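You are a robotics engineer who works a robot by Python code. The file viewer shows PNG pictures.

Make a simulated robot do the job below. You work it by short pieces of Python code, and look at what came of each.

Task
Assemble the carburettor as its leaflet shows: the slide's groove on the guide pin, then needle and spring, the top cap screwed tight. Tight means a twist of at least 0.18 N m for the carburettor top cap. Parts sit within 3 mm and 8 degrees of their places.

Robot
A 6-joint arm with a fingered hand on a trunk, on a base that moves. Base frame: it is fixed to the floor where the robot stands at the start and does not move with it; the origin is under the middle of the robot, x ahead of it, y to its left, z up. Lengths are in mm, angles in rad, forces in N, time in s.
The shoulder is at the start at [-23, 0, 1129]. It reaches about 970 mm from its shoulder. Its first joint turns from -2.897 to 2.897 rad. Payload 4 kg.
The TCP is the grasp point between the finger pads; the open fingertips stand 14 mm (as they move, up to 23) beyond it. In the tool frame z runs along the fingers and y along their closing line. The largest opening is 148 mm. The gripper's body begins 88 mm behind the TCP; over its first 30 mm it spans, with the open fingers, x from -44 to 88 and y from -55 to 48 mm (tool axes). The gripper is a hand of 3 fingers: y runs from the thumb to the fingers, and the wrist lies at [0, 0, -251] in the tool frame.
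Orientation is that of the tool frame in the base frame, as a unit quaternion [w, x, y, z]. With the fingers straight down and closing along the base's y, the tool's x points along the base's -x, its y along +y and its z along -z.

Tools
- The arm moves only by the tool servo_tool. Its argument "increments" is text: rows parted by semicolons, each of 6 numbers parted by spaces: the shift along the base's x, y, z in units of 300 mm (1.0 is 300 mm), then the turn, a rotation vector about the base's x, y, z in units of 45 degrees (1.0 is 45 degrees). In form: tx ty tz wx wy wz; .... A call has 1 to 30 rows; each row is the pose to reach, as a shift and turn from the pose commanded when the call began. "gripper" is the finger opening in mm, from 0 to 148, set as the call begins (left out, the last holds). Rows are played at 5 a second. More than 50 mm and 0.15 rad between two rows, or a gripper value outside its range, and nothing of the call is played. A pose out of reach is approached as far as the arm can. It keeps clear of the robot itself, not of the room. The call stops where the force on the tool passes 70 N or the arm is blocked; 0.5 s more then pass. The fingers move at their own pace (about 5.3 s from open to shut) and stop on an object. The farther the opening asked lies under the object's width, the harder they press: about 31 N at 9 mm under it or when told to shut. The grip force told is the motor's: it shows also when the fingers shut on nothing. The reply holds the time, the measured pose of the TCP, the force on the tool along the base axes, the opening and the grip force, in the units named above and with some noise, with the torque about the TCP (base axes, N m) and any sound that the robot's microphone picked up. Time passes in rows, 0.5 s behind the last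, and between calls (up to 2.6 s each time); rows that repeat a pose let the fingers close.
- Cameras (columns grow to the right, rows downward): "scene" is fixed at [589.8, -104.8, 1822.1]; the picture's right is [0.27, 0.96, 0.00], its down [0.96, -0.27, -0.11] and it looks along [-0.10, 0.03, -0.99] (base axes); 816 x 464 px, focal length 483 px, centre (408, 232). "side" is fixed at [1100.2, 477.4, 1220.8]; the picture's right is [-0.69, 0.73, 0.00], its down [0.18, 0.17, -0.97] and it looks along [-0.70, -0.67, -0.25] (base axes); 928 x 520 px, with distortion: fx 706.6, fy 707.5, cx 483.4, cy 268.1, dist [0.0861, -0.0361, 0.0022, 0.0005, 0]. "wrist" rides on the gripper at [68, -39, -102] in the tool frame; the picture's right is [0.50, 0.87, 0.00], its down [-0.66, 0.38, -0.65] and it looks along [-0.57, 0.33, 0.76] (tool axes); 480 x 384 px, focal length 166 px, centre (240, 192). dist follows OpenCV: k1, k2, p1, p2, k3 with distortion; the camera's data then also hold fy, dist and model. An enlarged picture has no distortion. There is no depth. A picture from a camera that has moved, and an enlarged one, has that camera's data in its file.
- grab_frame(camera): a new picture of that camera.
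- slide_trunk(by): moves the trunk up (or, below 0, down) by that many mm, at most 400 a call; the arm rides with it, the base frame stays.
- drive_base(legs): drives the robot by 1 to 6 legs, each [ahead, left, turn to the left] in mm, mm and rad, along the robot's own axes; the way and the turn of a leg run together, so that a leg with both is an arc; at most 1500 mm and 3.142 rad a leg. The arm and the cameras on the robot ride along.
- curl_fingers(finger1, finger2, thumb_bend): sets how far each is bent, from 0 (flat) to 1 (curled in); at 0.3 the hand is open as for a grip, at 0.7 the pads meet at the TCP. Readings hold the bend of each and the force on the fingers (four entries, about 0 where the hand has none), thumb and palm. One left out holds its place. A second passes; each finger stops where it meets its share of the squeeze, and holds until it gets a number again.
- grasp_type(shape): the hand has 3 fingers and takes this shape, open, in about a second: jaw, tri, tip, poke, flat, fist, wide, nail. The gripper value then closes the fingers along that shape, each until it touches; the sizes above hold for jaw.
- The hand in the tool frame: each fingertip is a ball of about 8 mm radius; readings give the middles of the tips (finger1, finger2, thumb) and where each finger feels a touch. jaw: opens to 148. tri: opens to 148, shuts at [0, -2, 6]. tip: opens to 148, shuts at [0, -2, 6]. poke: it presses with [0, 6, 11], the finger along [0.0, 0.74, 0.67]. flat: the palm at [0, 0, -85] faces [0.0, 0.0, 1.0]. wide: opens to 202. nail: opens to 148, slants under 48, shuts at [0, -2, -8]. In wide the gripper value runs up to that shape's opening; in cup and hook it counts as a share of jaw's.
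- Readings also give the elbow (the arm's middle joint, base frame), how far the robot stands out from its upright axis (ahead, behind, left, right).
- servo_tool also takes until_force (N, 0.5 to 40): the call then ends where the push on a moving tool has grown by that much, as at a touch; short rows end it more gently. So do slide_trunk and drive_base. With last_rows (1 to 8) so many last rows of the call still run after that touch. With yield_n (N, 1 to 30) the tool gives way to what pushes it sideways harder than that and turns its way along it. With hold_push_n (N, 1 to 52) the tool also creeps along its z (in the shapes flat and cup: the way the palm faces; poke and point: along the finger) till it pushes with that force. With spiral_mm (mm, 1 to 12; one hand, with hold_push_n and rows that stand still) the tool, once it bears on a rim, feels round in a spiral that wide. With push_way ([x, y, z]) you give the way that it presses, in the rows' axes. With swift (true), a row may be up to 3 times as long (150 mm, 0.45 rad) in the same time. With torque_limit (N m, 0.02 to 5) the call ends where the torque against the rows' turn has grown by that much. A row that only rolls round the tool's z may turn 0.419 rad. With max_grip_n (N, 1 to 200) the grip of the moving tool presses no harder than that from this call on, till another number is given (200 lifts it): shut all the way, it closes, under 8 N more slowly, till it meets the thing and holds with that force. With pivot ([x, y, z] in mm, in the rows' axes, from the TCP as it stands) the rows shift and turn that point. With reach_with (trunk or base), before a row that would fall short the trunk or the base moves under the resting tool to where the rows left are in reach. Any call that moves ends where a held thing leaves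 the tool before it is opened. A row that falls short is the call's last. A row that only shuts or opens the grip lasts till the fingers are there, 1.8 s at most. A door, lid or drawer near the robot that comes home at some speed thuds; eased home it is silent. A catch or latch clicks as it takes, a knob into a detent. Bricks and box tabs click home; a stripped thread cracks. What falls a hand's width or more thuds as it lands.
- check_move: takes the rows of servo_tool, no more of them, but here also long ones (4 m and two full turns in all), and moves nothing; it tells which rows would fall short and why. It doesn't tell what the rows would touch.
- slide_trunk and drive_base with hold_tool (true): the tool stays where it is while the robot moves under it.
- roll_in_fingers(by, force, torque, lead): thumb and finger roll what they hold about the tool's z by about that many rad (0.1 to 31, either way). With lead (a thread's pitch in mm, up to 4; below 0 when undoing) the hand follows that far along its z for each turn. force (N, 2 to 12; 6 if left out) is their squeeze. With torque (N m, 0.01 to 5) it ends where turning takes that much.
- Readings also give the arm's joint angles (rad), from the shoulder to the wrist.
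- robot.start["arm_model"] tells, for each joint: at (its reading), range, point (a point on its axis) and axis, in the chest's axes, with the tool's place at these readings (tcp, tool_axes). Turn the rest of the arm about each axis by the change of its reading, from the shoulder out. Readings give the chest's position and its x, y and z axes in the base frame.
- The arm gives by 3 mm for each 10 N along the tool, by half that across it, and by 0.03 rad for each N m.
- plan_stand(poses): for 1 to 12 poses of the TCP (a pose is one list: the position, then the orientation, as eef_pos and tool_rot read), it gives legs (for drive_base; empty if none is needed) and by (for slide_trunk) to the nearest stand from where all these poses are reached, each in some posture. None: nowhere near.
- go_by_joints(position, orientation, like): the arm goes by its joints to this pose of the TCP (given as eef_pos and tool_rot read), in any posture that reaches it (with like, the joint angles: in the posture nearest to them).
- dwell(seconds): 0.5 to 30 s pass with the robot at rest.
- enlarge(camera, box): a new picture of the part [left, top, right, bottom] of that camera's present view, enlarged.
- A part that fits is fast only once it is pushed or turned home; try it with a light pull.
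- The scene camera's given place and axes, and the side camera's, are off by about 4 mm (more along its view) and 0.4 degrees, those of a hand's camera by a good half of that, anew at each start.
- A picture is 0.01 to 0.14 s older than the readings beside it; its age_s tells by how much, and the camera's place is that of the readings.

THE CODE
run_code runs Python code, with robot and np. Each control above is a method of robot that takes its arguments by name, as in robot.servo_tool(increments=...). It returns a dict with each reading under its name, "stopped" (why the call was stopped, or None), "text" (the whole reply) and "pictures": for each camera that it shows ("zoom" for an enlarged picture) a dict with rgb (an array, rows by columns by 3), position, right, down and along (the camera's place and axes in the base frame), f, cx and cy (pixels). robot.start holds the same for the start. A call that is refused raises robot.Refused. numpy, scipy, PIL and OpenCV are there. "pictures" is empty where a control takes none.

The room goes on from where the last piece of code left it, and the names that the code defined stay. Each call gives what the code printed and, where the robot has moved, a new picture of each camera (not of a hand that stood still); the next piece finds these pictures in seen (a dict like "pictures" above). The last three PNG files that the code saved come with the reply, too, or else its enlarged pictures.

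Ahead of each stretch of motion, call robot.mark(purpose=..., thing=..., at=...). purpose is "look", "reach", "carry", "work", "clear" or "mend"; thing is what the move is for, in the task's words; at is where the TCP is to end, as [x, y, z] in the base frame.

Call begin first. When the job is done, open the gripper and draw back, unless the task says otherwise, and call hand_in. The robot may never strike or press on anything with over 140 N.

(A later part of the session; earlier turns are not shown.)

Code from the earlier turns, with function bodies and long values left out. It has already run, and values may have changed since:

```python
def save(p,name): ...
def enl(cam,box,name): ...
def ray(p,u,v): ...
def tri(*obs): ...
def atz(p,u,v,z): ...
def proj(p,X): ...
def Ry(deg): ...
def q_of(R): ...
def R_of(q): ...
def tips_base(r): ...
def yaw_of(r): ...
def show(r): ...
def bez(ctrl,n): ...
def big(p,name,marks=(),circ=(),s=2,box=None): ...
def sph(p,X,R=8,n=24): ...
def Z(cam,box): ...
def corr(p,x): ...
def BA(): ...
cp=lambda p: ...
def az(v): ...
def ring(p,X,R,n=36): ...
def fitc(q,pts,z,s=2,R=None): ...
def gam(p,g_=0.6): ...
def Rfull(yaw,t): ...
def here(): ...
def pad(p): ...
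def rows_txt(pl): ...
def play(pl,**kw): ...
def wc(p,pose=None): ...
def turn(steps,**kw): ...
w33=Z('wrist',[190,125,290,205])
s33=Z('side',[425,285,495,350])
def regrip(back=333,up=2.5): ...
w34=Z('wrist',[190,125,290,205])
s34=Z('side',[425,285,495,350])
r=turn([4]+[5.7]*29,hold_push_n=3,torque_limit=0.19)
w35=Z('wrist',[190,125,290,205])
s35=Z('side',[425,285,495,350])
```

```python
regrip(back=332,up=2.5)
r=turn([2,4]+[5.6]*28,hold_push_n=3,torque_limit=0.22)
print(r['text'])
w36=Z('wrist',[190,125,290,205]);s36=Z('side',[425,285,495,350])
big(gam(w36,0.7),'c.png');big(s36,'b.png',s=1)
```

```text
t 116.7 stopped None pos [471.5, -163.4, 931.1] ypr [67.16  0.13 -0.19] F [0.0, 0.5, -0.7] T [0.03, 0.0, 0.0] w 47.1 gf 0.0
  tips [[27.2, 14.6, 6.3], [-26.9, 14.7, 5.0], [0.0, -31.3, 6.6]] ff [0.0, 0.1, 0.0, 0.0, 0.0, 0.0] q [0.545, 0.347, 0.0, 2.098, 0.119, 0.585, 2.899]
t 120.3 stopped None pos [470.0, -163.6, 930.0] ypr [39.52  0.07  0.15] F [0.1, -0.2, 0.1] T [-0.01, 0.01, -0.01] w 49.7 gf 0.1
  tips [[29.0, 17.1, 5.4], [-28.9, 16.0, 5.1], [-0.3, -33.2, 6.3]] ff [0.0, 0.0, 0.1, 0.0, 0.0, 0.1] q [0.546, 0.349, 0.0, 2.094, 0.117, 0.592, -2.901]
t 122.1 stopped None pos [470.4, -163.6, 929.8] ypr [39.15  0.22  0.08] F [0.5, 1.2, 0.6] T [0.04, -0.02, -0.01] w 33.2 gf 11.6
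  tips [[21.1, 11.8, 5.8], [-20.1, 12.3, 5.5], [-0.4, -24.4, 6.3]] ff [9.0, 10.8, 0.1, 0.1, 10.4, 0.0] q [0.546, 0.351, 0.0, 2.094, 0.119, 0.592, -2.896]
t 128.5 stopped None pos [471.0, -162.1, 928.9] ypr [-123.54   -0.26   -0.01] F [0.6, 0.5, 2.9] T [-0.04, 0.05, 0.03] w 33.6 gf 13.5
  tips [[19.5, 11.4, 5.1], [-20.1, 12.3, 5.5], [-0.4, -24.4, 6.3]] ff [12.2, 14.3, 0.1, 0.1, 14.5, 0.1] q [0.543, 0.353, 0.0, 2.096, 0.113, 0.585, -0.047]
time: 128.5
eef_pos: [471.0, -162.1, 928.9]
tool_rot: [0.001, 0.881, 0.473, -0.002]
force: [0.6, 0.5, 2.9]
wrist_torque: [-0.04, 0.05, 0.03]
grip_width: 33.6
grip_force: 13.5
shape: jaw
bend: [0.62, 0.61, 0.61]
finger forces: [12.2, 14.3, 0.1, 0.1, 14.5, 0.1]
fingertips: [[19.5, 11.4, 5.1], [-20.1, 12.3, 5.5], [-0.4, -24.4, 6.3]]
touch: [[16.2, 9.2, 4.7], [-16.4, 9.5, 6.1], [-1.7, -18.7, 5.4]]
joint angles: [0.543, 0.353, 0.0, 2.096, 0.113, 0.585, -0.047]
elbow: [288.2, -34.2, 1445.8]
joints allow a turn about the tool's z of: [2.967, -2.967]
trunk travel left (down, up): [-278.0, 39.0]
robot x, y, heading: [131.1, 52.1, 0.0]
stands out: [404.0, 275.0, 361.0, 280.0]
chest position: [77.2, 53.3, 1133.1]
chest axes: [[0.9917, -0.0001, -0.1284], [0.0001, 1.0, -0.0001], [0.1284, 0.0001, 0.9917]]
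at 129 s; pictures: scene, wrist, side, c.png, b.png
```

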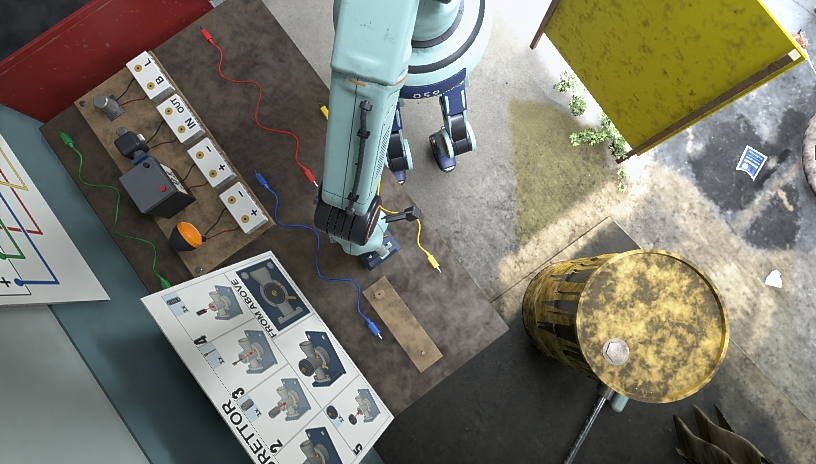

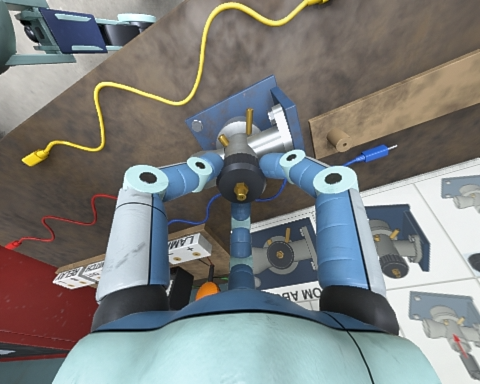

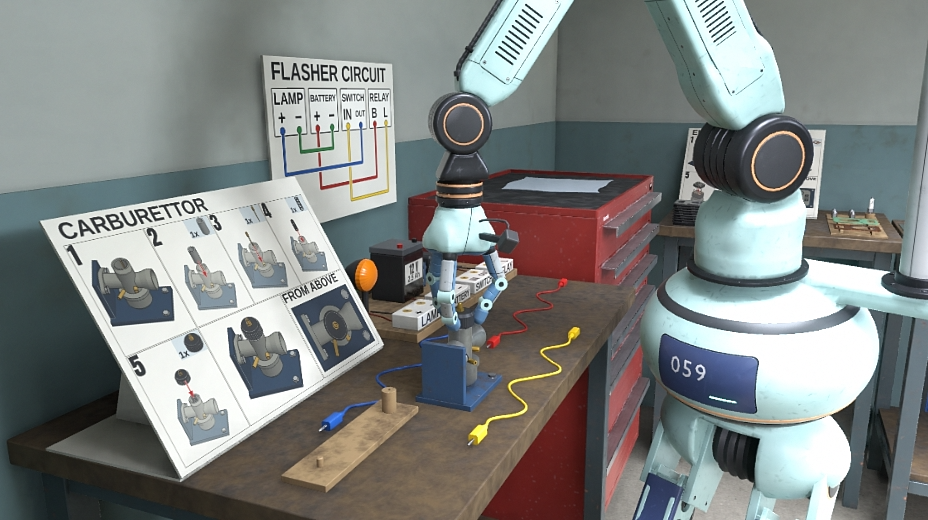

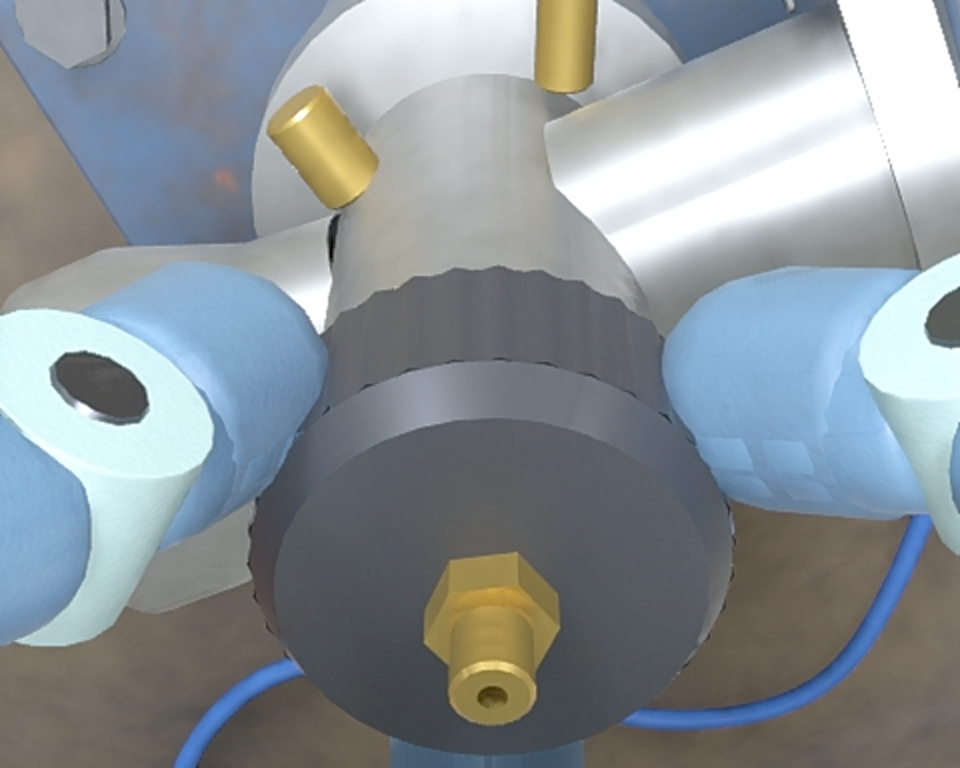

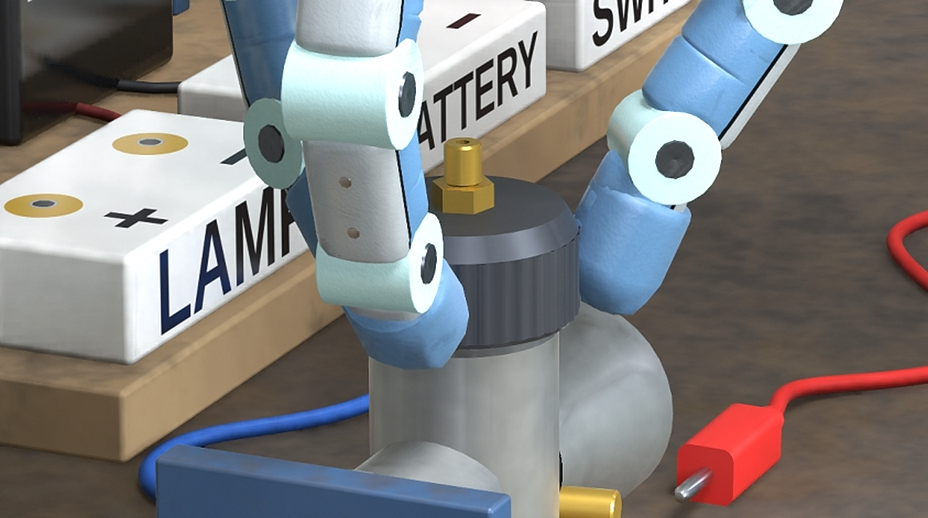

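```python
r=turn([4]+[5.7]*29,hold_push_n=3,torque_limit=0.19)
print(r['text'])
w37=Z('wrist',[190,125,290,205]);s37=Z('side',[425,285,495,350])
big(gam(w37,0.7),'c.png');big(s37,'b.png',s=1)
```

```text
t 135.0 stopped None pos [471.6, -163.0, 928.8] ypr [66.9  0.   0. ] F [0.2, -0.1, 3.0] T [0.02, -0.02, -0.01] w 33.6 gf 13.6
  tips [[20.9, 12.0, 4.9], [-20.1, 12.3, 5.5], [-0.4, -24.4, 6.3]] ff [12.1, 13.9, 0.1, 0.0, 14.8, 0.1] q [0.548, 0.354, 0.0, 2.096, 0.126, 0.585, 2.896]
time: 135.0
eef_pos: [471.6, -163.0, 928.8]
tool_rot: [0.0, -0.551, 0.834, 0.0]
force: [0.2, -0.1, 3.0]
wrist_torque: [0.02, -0.02, -0.01]
grip_width: 33.6
grip_force: 13.6
shape: jaw
bend: [0.62, 0.61, 0.61]
finger forces: [12.1, 13.9, 0.1, 0.0, 14.8, 0.1]
fingertips: [[20.9, 12.0, 4.9], [-20.1, 12.3, 5.5], [-0.4, -24.4, 6.3]]
touch: [[16.0, 8.4, 4.5], [-16.3, 10.2, 6.3], [-0.9, -18.6, 5.9]]
joint angles: [0.548, 0.354, 0.0, 2.096, 0.126, 0.585, 2.896]
elbow: [287.4, -35.4, 1443.6]
joints allow a turn about the tool's z of: [0.0, -5.934]
trunk travel left (down, up): [-278.0, 39.0]
robot x, y, heading: [131.1, 52.1, 0.0]
stands out: [406.0, 275.0, 361.0, 323.0]
chest position: [77.2, 53.2, 1133.1]
chest axes: [[0.9917, -0.0001, -0.1284], [0.0001, 1.0, 0.0], [0.1284, 0.0, 0.9917]]
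at 135 s; pictures: scene, wrist, side, c.png, b.png
```

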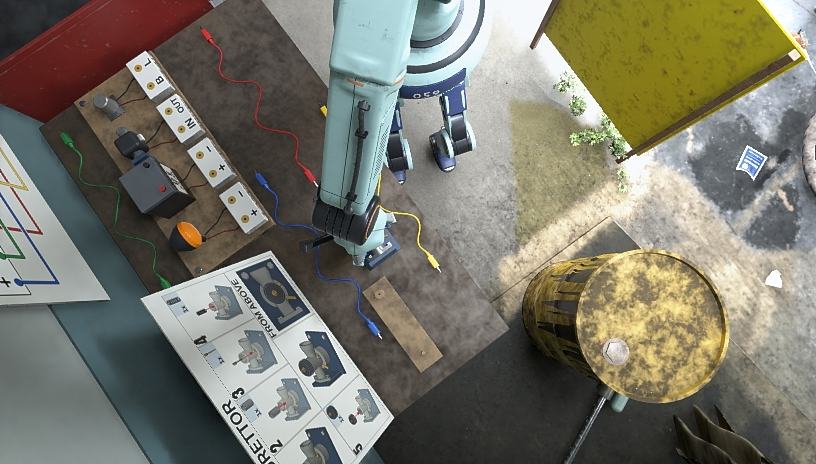

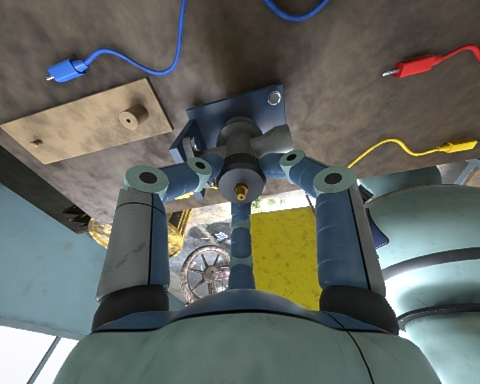

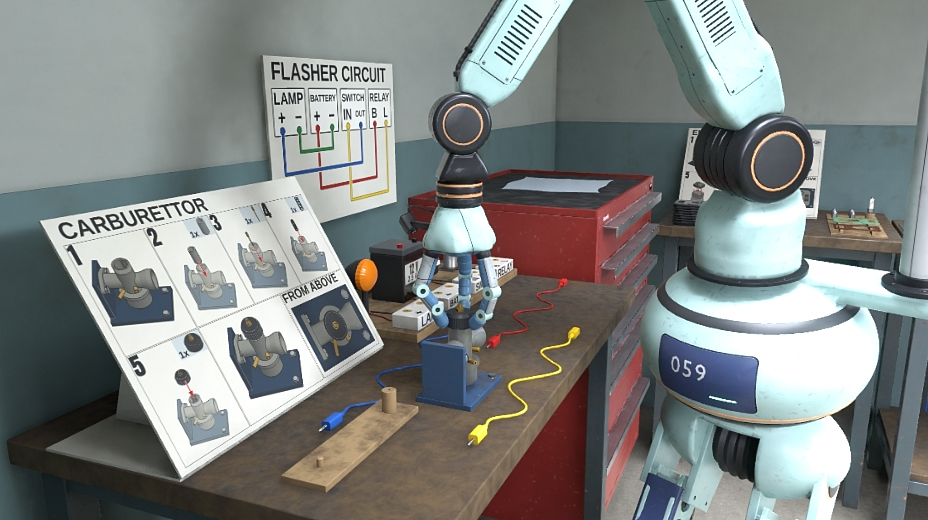

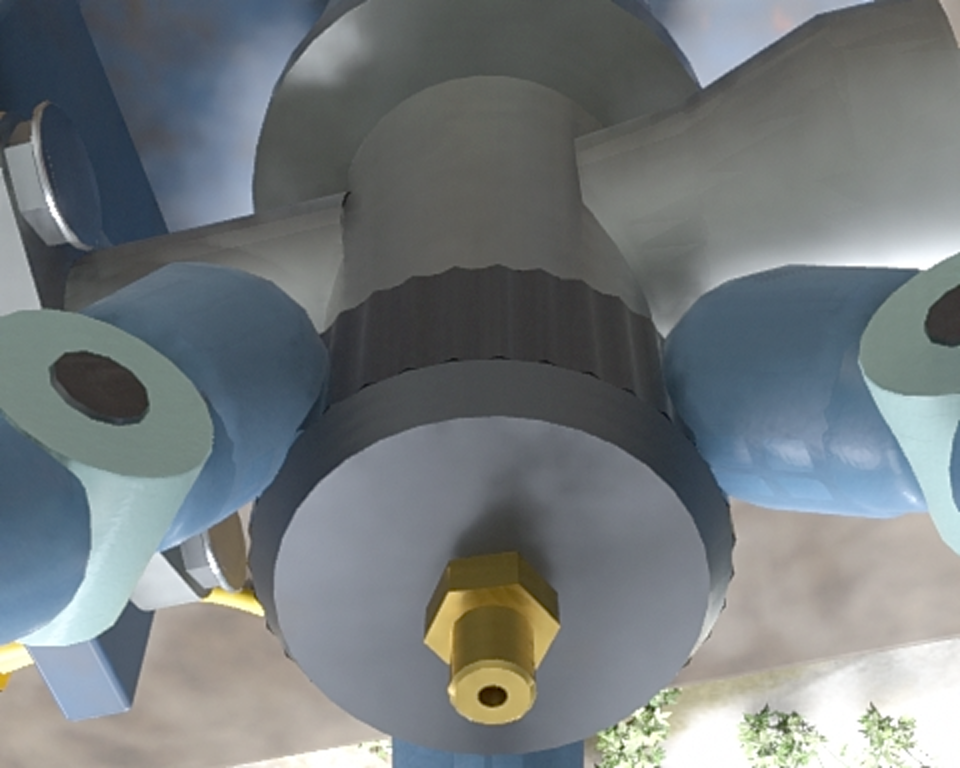

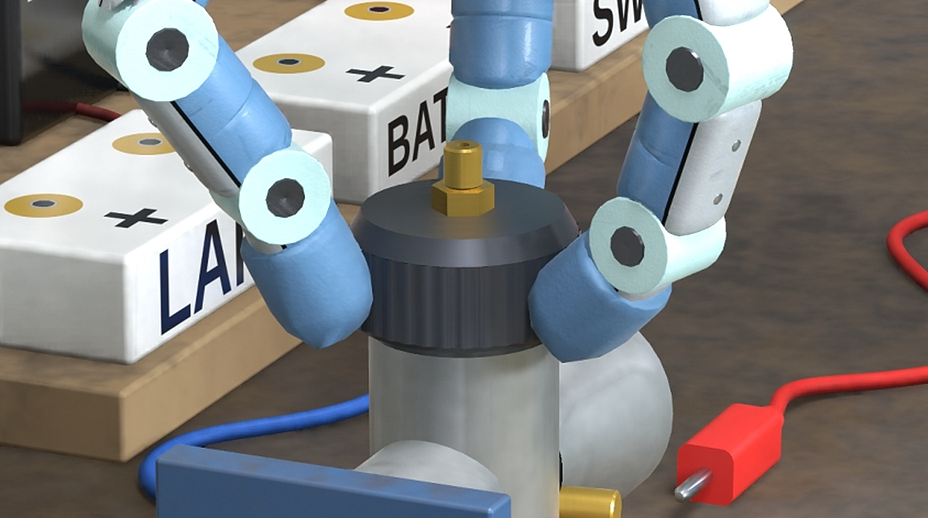

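```python
regrip(back=332,up=2.0)
r=turn([2,4]+[5.6]*28,hold_push_n=3,torque_limit=0.22)
if r['stopped'] is None and r['wrist_torque'][2]<0.11:
    r=turn([4]+[5.7]*29,hold_push_n=3,torque_limit=0.19)
print(r['text'])
w38=Z('wrist',[190,125,290,205]);s38=Z('side',[425,285,495,350])
big(gam(w38,0.7),'c.png');big(s38,'b.png',s=1)
```

```text
t 135.9 stopped None pos [471.6, -163.8, 929.4] ypr [67.  0.  0.] F [0.3, -0.8, -0.6] T [-0.02, -0.01, 0.02] w 49.9 gf 0.0
  tips [[28.4, 16.1, 5.6], [-27.8, 16.1, 7.2], [0.2, -33.5, 6.0]] ff [0.0, 0.0, 0.0, 0.1, 0.1, 0.0] q [0.548, 0.351, 0.0, 2.096, 0.124, 0.588, 2.896]
t 139.5 stopped None pos [472.1, -164.2, 929.0] ypr [39.15  0.07  0.15] F [-0.9, -0.5, -0.4] T [0.0, 0.01, -0.01] w 51.3 gf 0.1
  tips [[28.7, 17.4, 5.4], [-29.3, 17.2, 6.1], [0.2, -33.5, 6.0]] ff [0.0, 0.0, 0.0, 0.0, 0.0, 0.1] q [0.546, 0.354, 0.0, 2.091, 0.12, 0.592, -2.897]
t 141.3 stopped None pos [469.8, -164.6, 927.8] ypr [38.9   0.03  0.25] F [0.4, -1.1, -0.3] T [0.01, 0.01, -0.06] w 35.7 gf 14.2
  tips [[21.0, 12.8, 4.6], [-22.2, 11.8, 4.3], [-0.7, -23.2, 5.2]] ff [10.6, 10.6, 0.0, 0.0, 11.9, 0.0] q [0.546, 0.356, 0.0, 2.091, 0.12, 0.59, -2.892]
t 147.7 stopped None pos [470.9, -161.6, 926.5] ypr [-123.9     0.1     0.05] F [-0.6, 0.8, 3.3] T [-0.01, 0.02, 0.06] w 35.6 gf 13.9
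  tips [[21.1, 11.2, 4.8], [-21.9, 13.1, 4.8], [-0.5, -24.5, 5.3]] ff [12.5, 11.3, 0.0, 0.0, 13.5, 0.0] q [0.545, 0.356, 0.0, 2.096, 0.12, 0.583, -0.052]
t 151.2 stopped stopped in row 12: the torque grew by the amount asked; the commanded pose is now the measured one pos [471.3, -161.4, 926.5] ypr [174.38  -0.24  -0.22] F [1.2, -0.5, 0.2] T [0.01, -0.01, 0.23] w 34.9 gf 13.7
  tips [[21.1, 11.2, 4.8], [-20.8, 11.9, 4.2], [0.0, -23.3, 4.6]] ff [11.9, 12.3, 0.0, 0.0, 12.4, 0.1] q [0.546, 0.358, 0.0, 2.094, 0.124, 0.588, 1.023]
   stopped in row 12 the torque grew by the amount asked; the commanded pose is now the measured one
time: 151.2
eef_pos: [471.3, -161.4, 926.5]
tool_rot: [-0.002, 0.999, -0.049, -0.002]
force: [1.2, -0.5, 0.2]
wrist_torque: [0.01, -0.01, 0.23]
grip_width: 34.9
grip_force: 13.7
shape: jaw
bend: [0.62, 0.62, 0.61]
finger forces: [11.9, 12.3, 0.0, 0.0, 12.4, 0.1]
fingertips: [[21.1, 11.2, 4.8], [-20.8, 11.9, 4.2], [0.0, -23.3, 4.6]]
touch: [[16.6, 9.0, 5.2], [-17.3, 8.9, 5.4], [0.3, -17.8, 4.5]]
joint angles: [0.546, 0.358, 0.0, 2.094, 0.124, 0.588, 1.023]
elbow: [291.0, -36.3, 1447.5]
joints allow a turn about the tool's z of: [1.92, -4.014]
trunk travel left (down, up): [-278.0, 39.0]
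robot x, y, heading: [131.1, 52.1, 0.0]
stands out: [439.0, 275.0, 361.0, 275.0]
chest position: [77.4, 53.2, 1133.1]
chest axes: [[0.9917, 0.0, -0.1286], [0.0, 1.0, 0.0], [0.1286, 0.0, 0.9917]]
stopped in row 12: the torque grew by the amount asked; the commanded pose is now the measured one
at 151 s; pictures: scene, wrist, side, c.png, b.png
```

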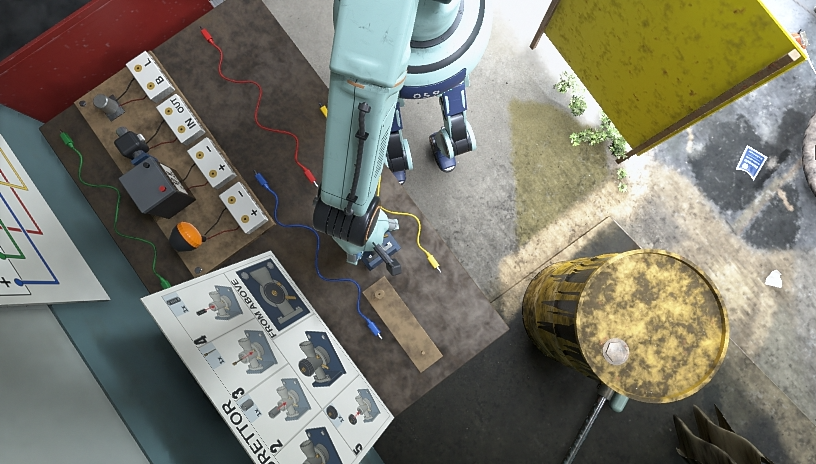

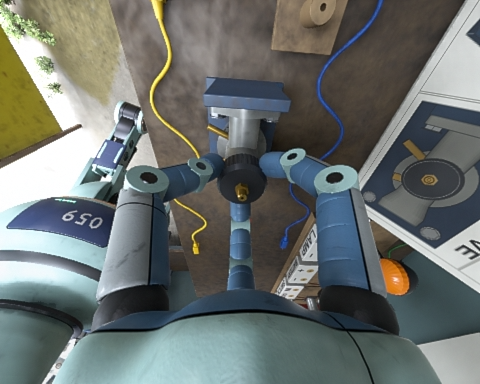

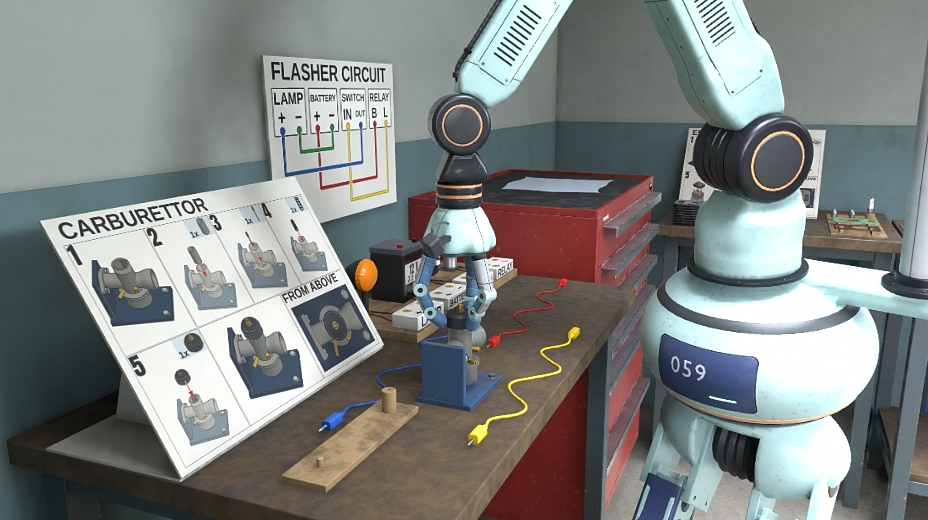

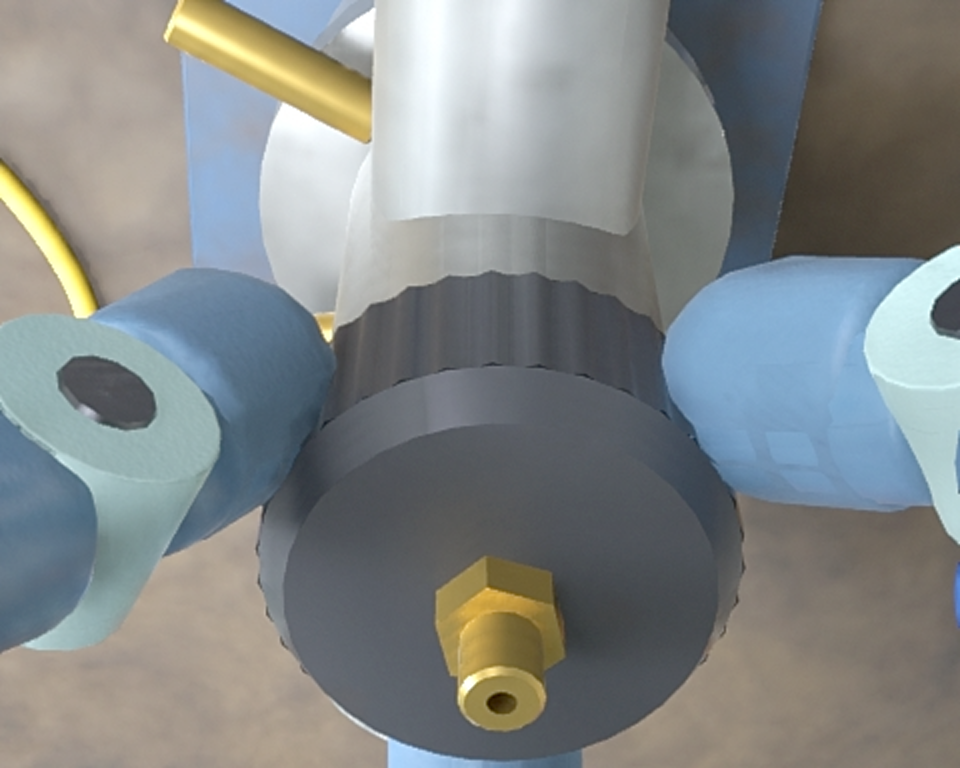

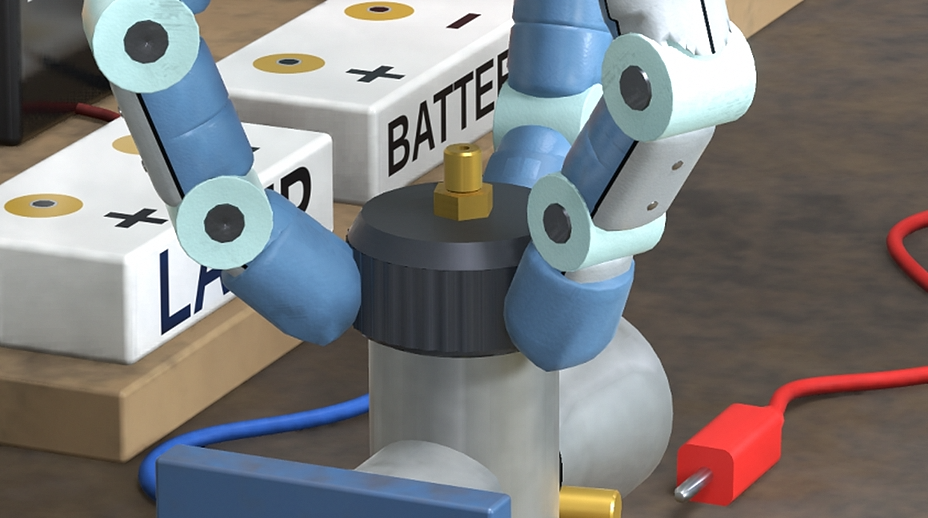

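```python
r=turn([1]*5,torque_limit=0.07)
print(r['text'])
w39=Z('wrist',[190,125,290,205]);s39=Z('side',[425,285,495,350])
big(gam(w39,0.7),'c.png');big(s39,'b.png',s=1)
```

```text
t 153.3 stopped stopped in row 5: the torque grew by the amount asked; the commanded pose is now the measured one pos [471.4, -161.2, 926.6] ypr [171.28  -0.24  -0.1 ] F [-0.9, 0.5, -0.5] T [-0.01, 0.02, 0.26] w 35.0 gf 14.3
  tips [[21.1, 11.2, 4.8], [-20.7, 12.0, 5.0], [0.0, -23.3, 4.6]] ff [12.1, 12.4, 0.1, 0.0, 12.2, 0.0] q [0.545, 0.358, 0.0, 2.094, 0.124, 0.588, 1.08]
   stopped in row 5 the torque grew by the amount asked; the commanded pose is now the measured one
time: 153.3
eef_pos: [471.4, -161.2, 926.6]
tool_rot: [-0.001, 0.997, -0.076, -0.002]
force: [-0.9, 0.5, -0.5]
wrist_torque: [-0.01, 0.02, 0.26]
grip_width: 35.0
grip_force: 14.3
shape: jaw
bend: [0.62, 0.62, 0.61]
finger forces: [12.1, 12.4, 0.1, 0.0, 12.2, 0.0]
fingertips: [[21.1, 11.2, 4.8], [-20.7, 12.0, 5.0], [0.0, -23.3, 4.6]]
touch: [[17.4, 8.9, 4.9], [-16.7, 9.1, 5.1], [0.1, -18.2, 6.0]]
joint angles: [0.545, 0.358, 0.0, 2.094, 0.124, 0.588, 1.08]
elbow: [291.0, -36.3, 1447.5]
joints allow a turn about the tool's z of: [1.92, -4.014]
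trunk travel left (down, up): [-278.0, 39.0]
robot x, y, heading: [131.1, 52.1, 0.0]
stands out: [441.0, 275.0, 361.0, 275.0]
chest position: [77.3, 53.2, 1133.1]
chest axes: [[0.9917, -0.0001, -0.1285], [0.0001, 1.0, 0.0], [0.1285, 0.0, 0.9917]]
stopped in row 5: the torque grew by the amount asked; the commanded pose is now the measured one
at 153 s; pictures: scene, wrist, side, c.png, b.png
```

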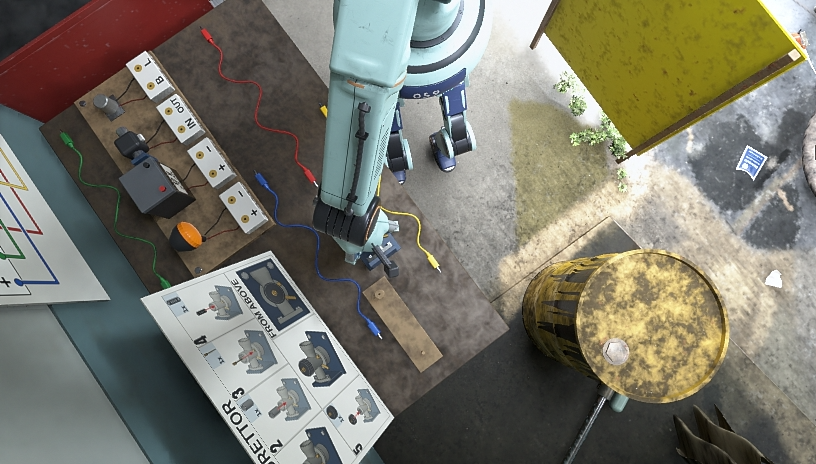

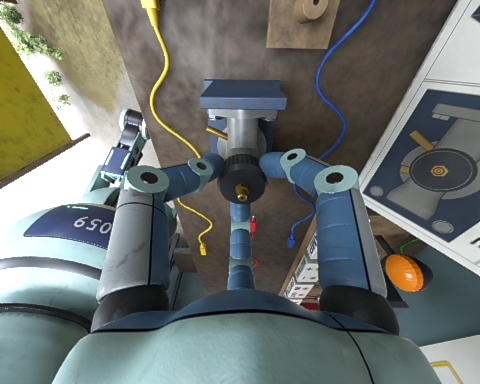

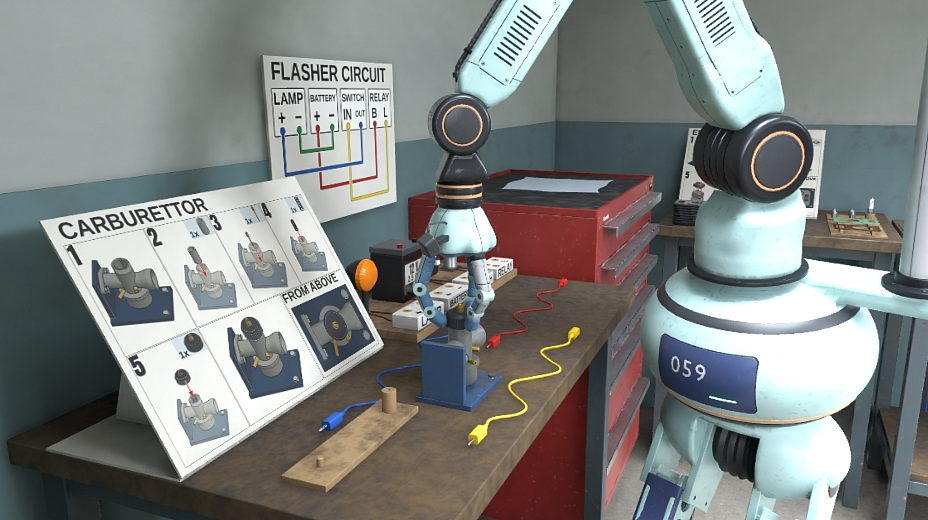

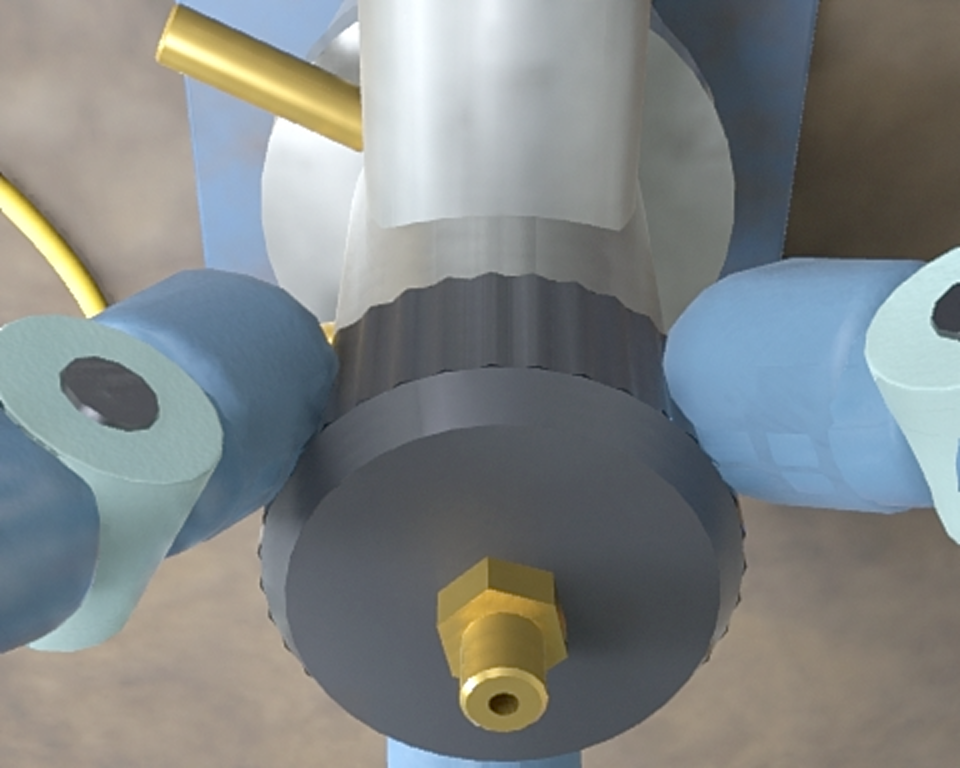

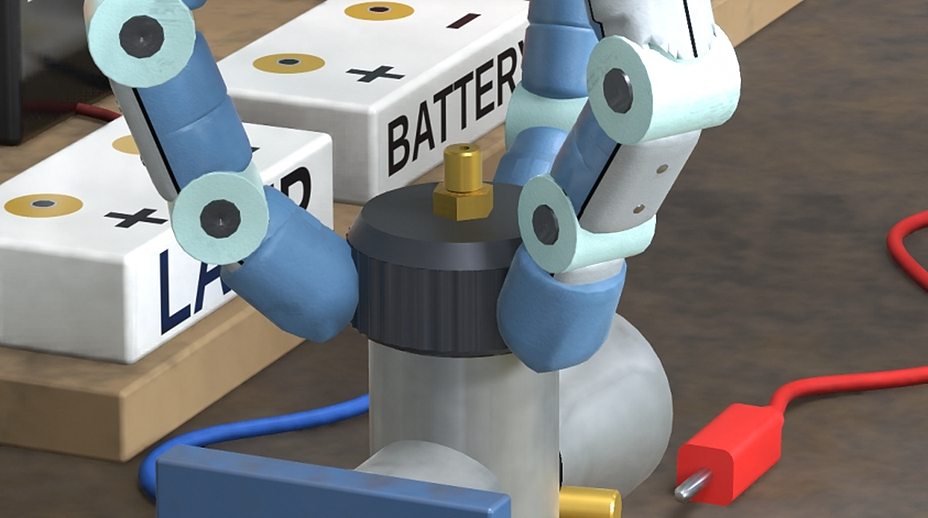

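```python
p0=here();E=[450,-60,1070]
robot.mark(purpose='clear',thing='top cap',at=E)
pl=[p0]*3+list(bez([[p0[0],p0[1],990,p0[3],0,0],[p0[0],p0[1],1050,p0[3],0,0],[*E,p0[3],0,0]],12))
r=play(pl,gripper=90)
s40=Z('side',[405,295,515,415]);g40=Z('scene',[330,200,410,275])
big(s40,'b.png',s=1);big(g40,'a.png',s=1)
```

```text
max step 20.378267284840284 9.921048172113442e-16
t 157.8 stopped None pos [448.0, -61.4, 1070.9] ypr [170.6   -0.01  -0.11] F [0.0, 0.1, 0.0] T [-0.02, 0.01, -0.01] w 89.1 gf 0.1
  tips [[46.1, 26.2, 6.2], [-43.8, 26.3, 5.8], [0.6, -53.1, 6.0]] ff [0.0, 0.0, 0.0, 0.1, 0.0, 0.0] q [0.351, -0.056, 0.0, 2.155, 0.056, 0.923, 1.353]
at 158 s; pictures: scene, wrist, side, b.png, a.png
```

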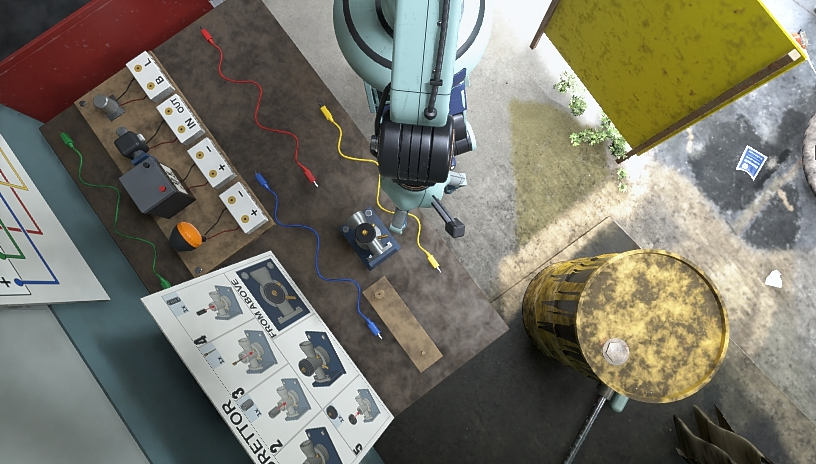

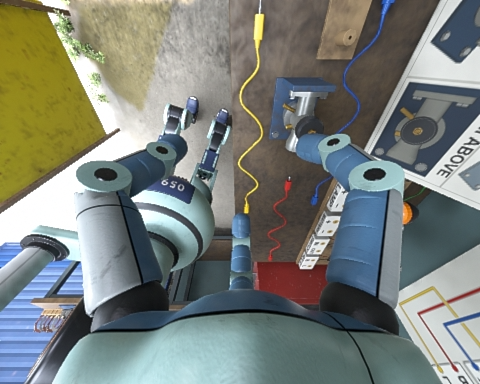

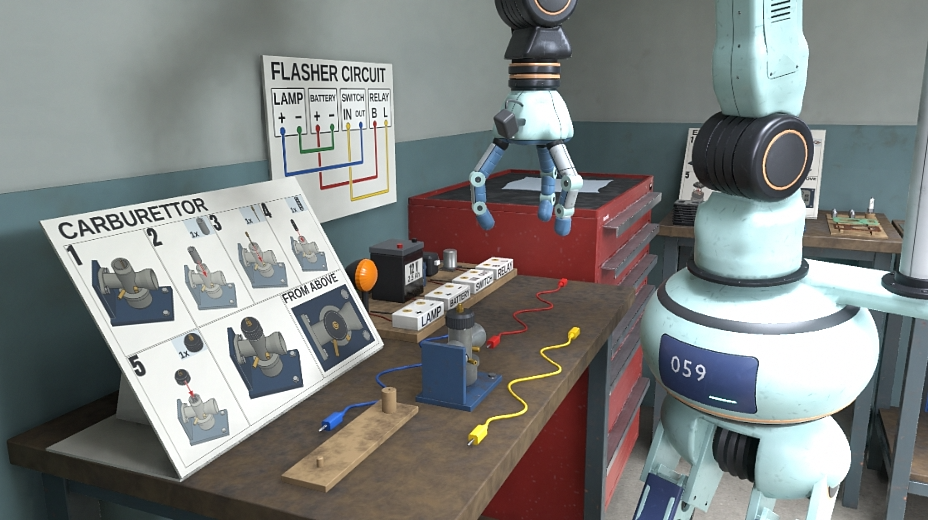

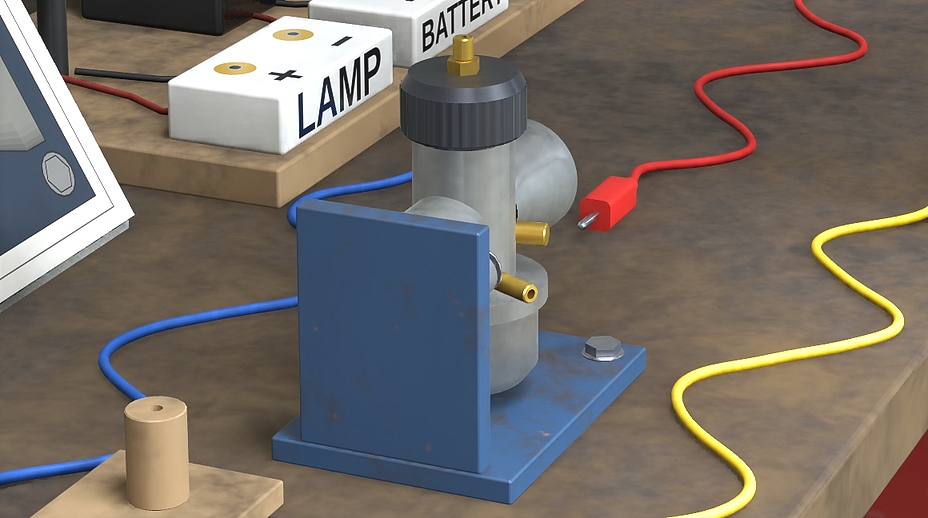

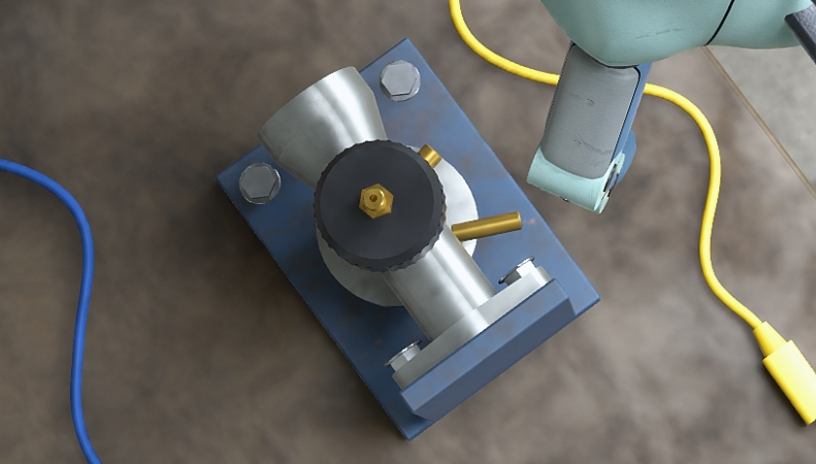

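Request:
hand_in()

```text
Handed in.
```

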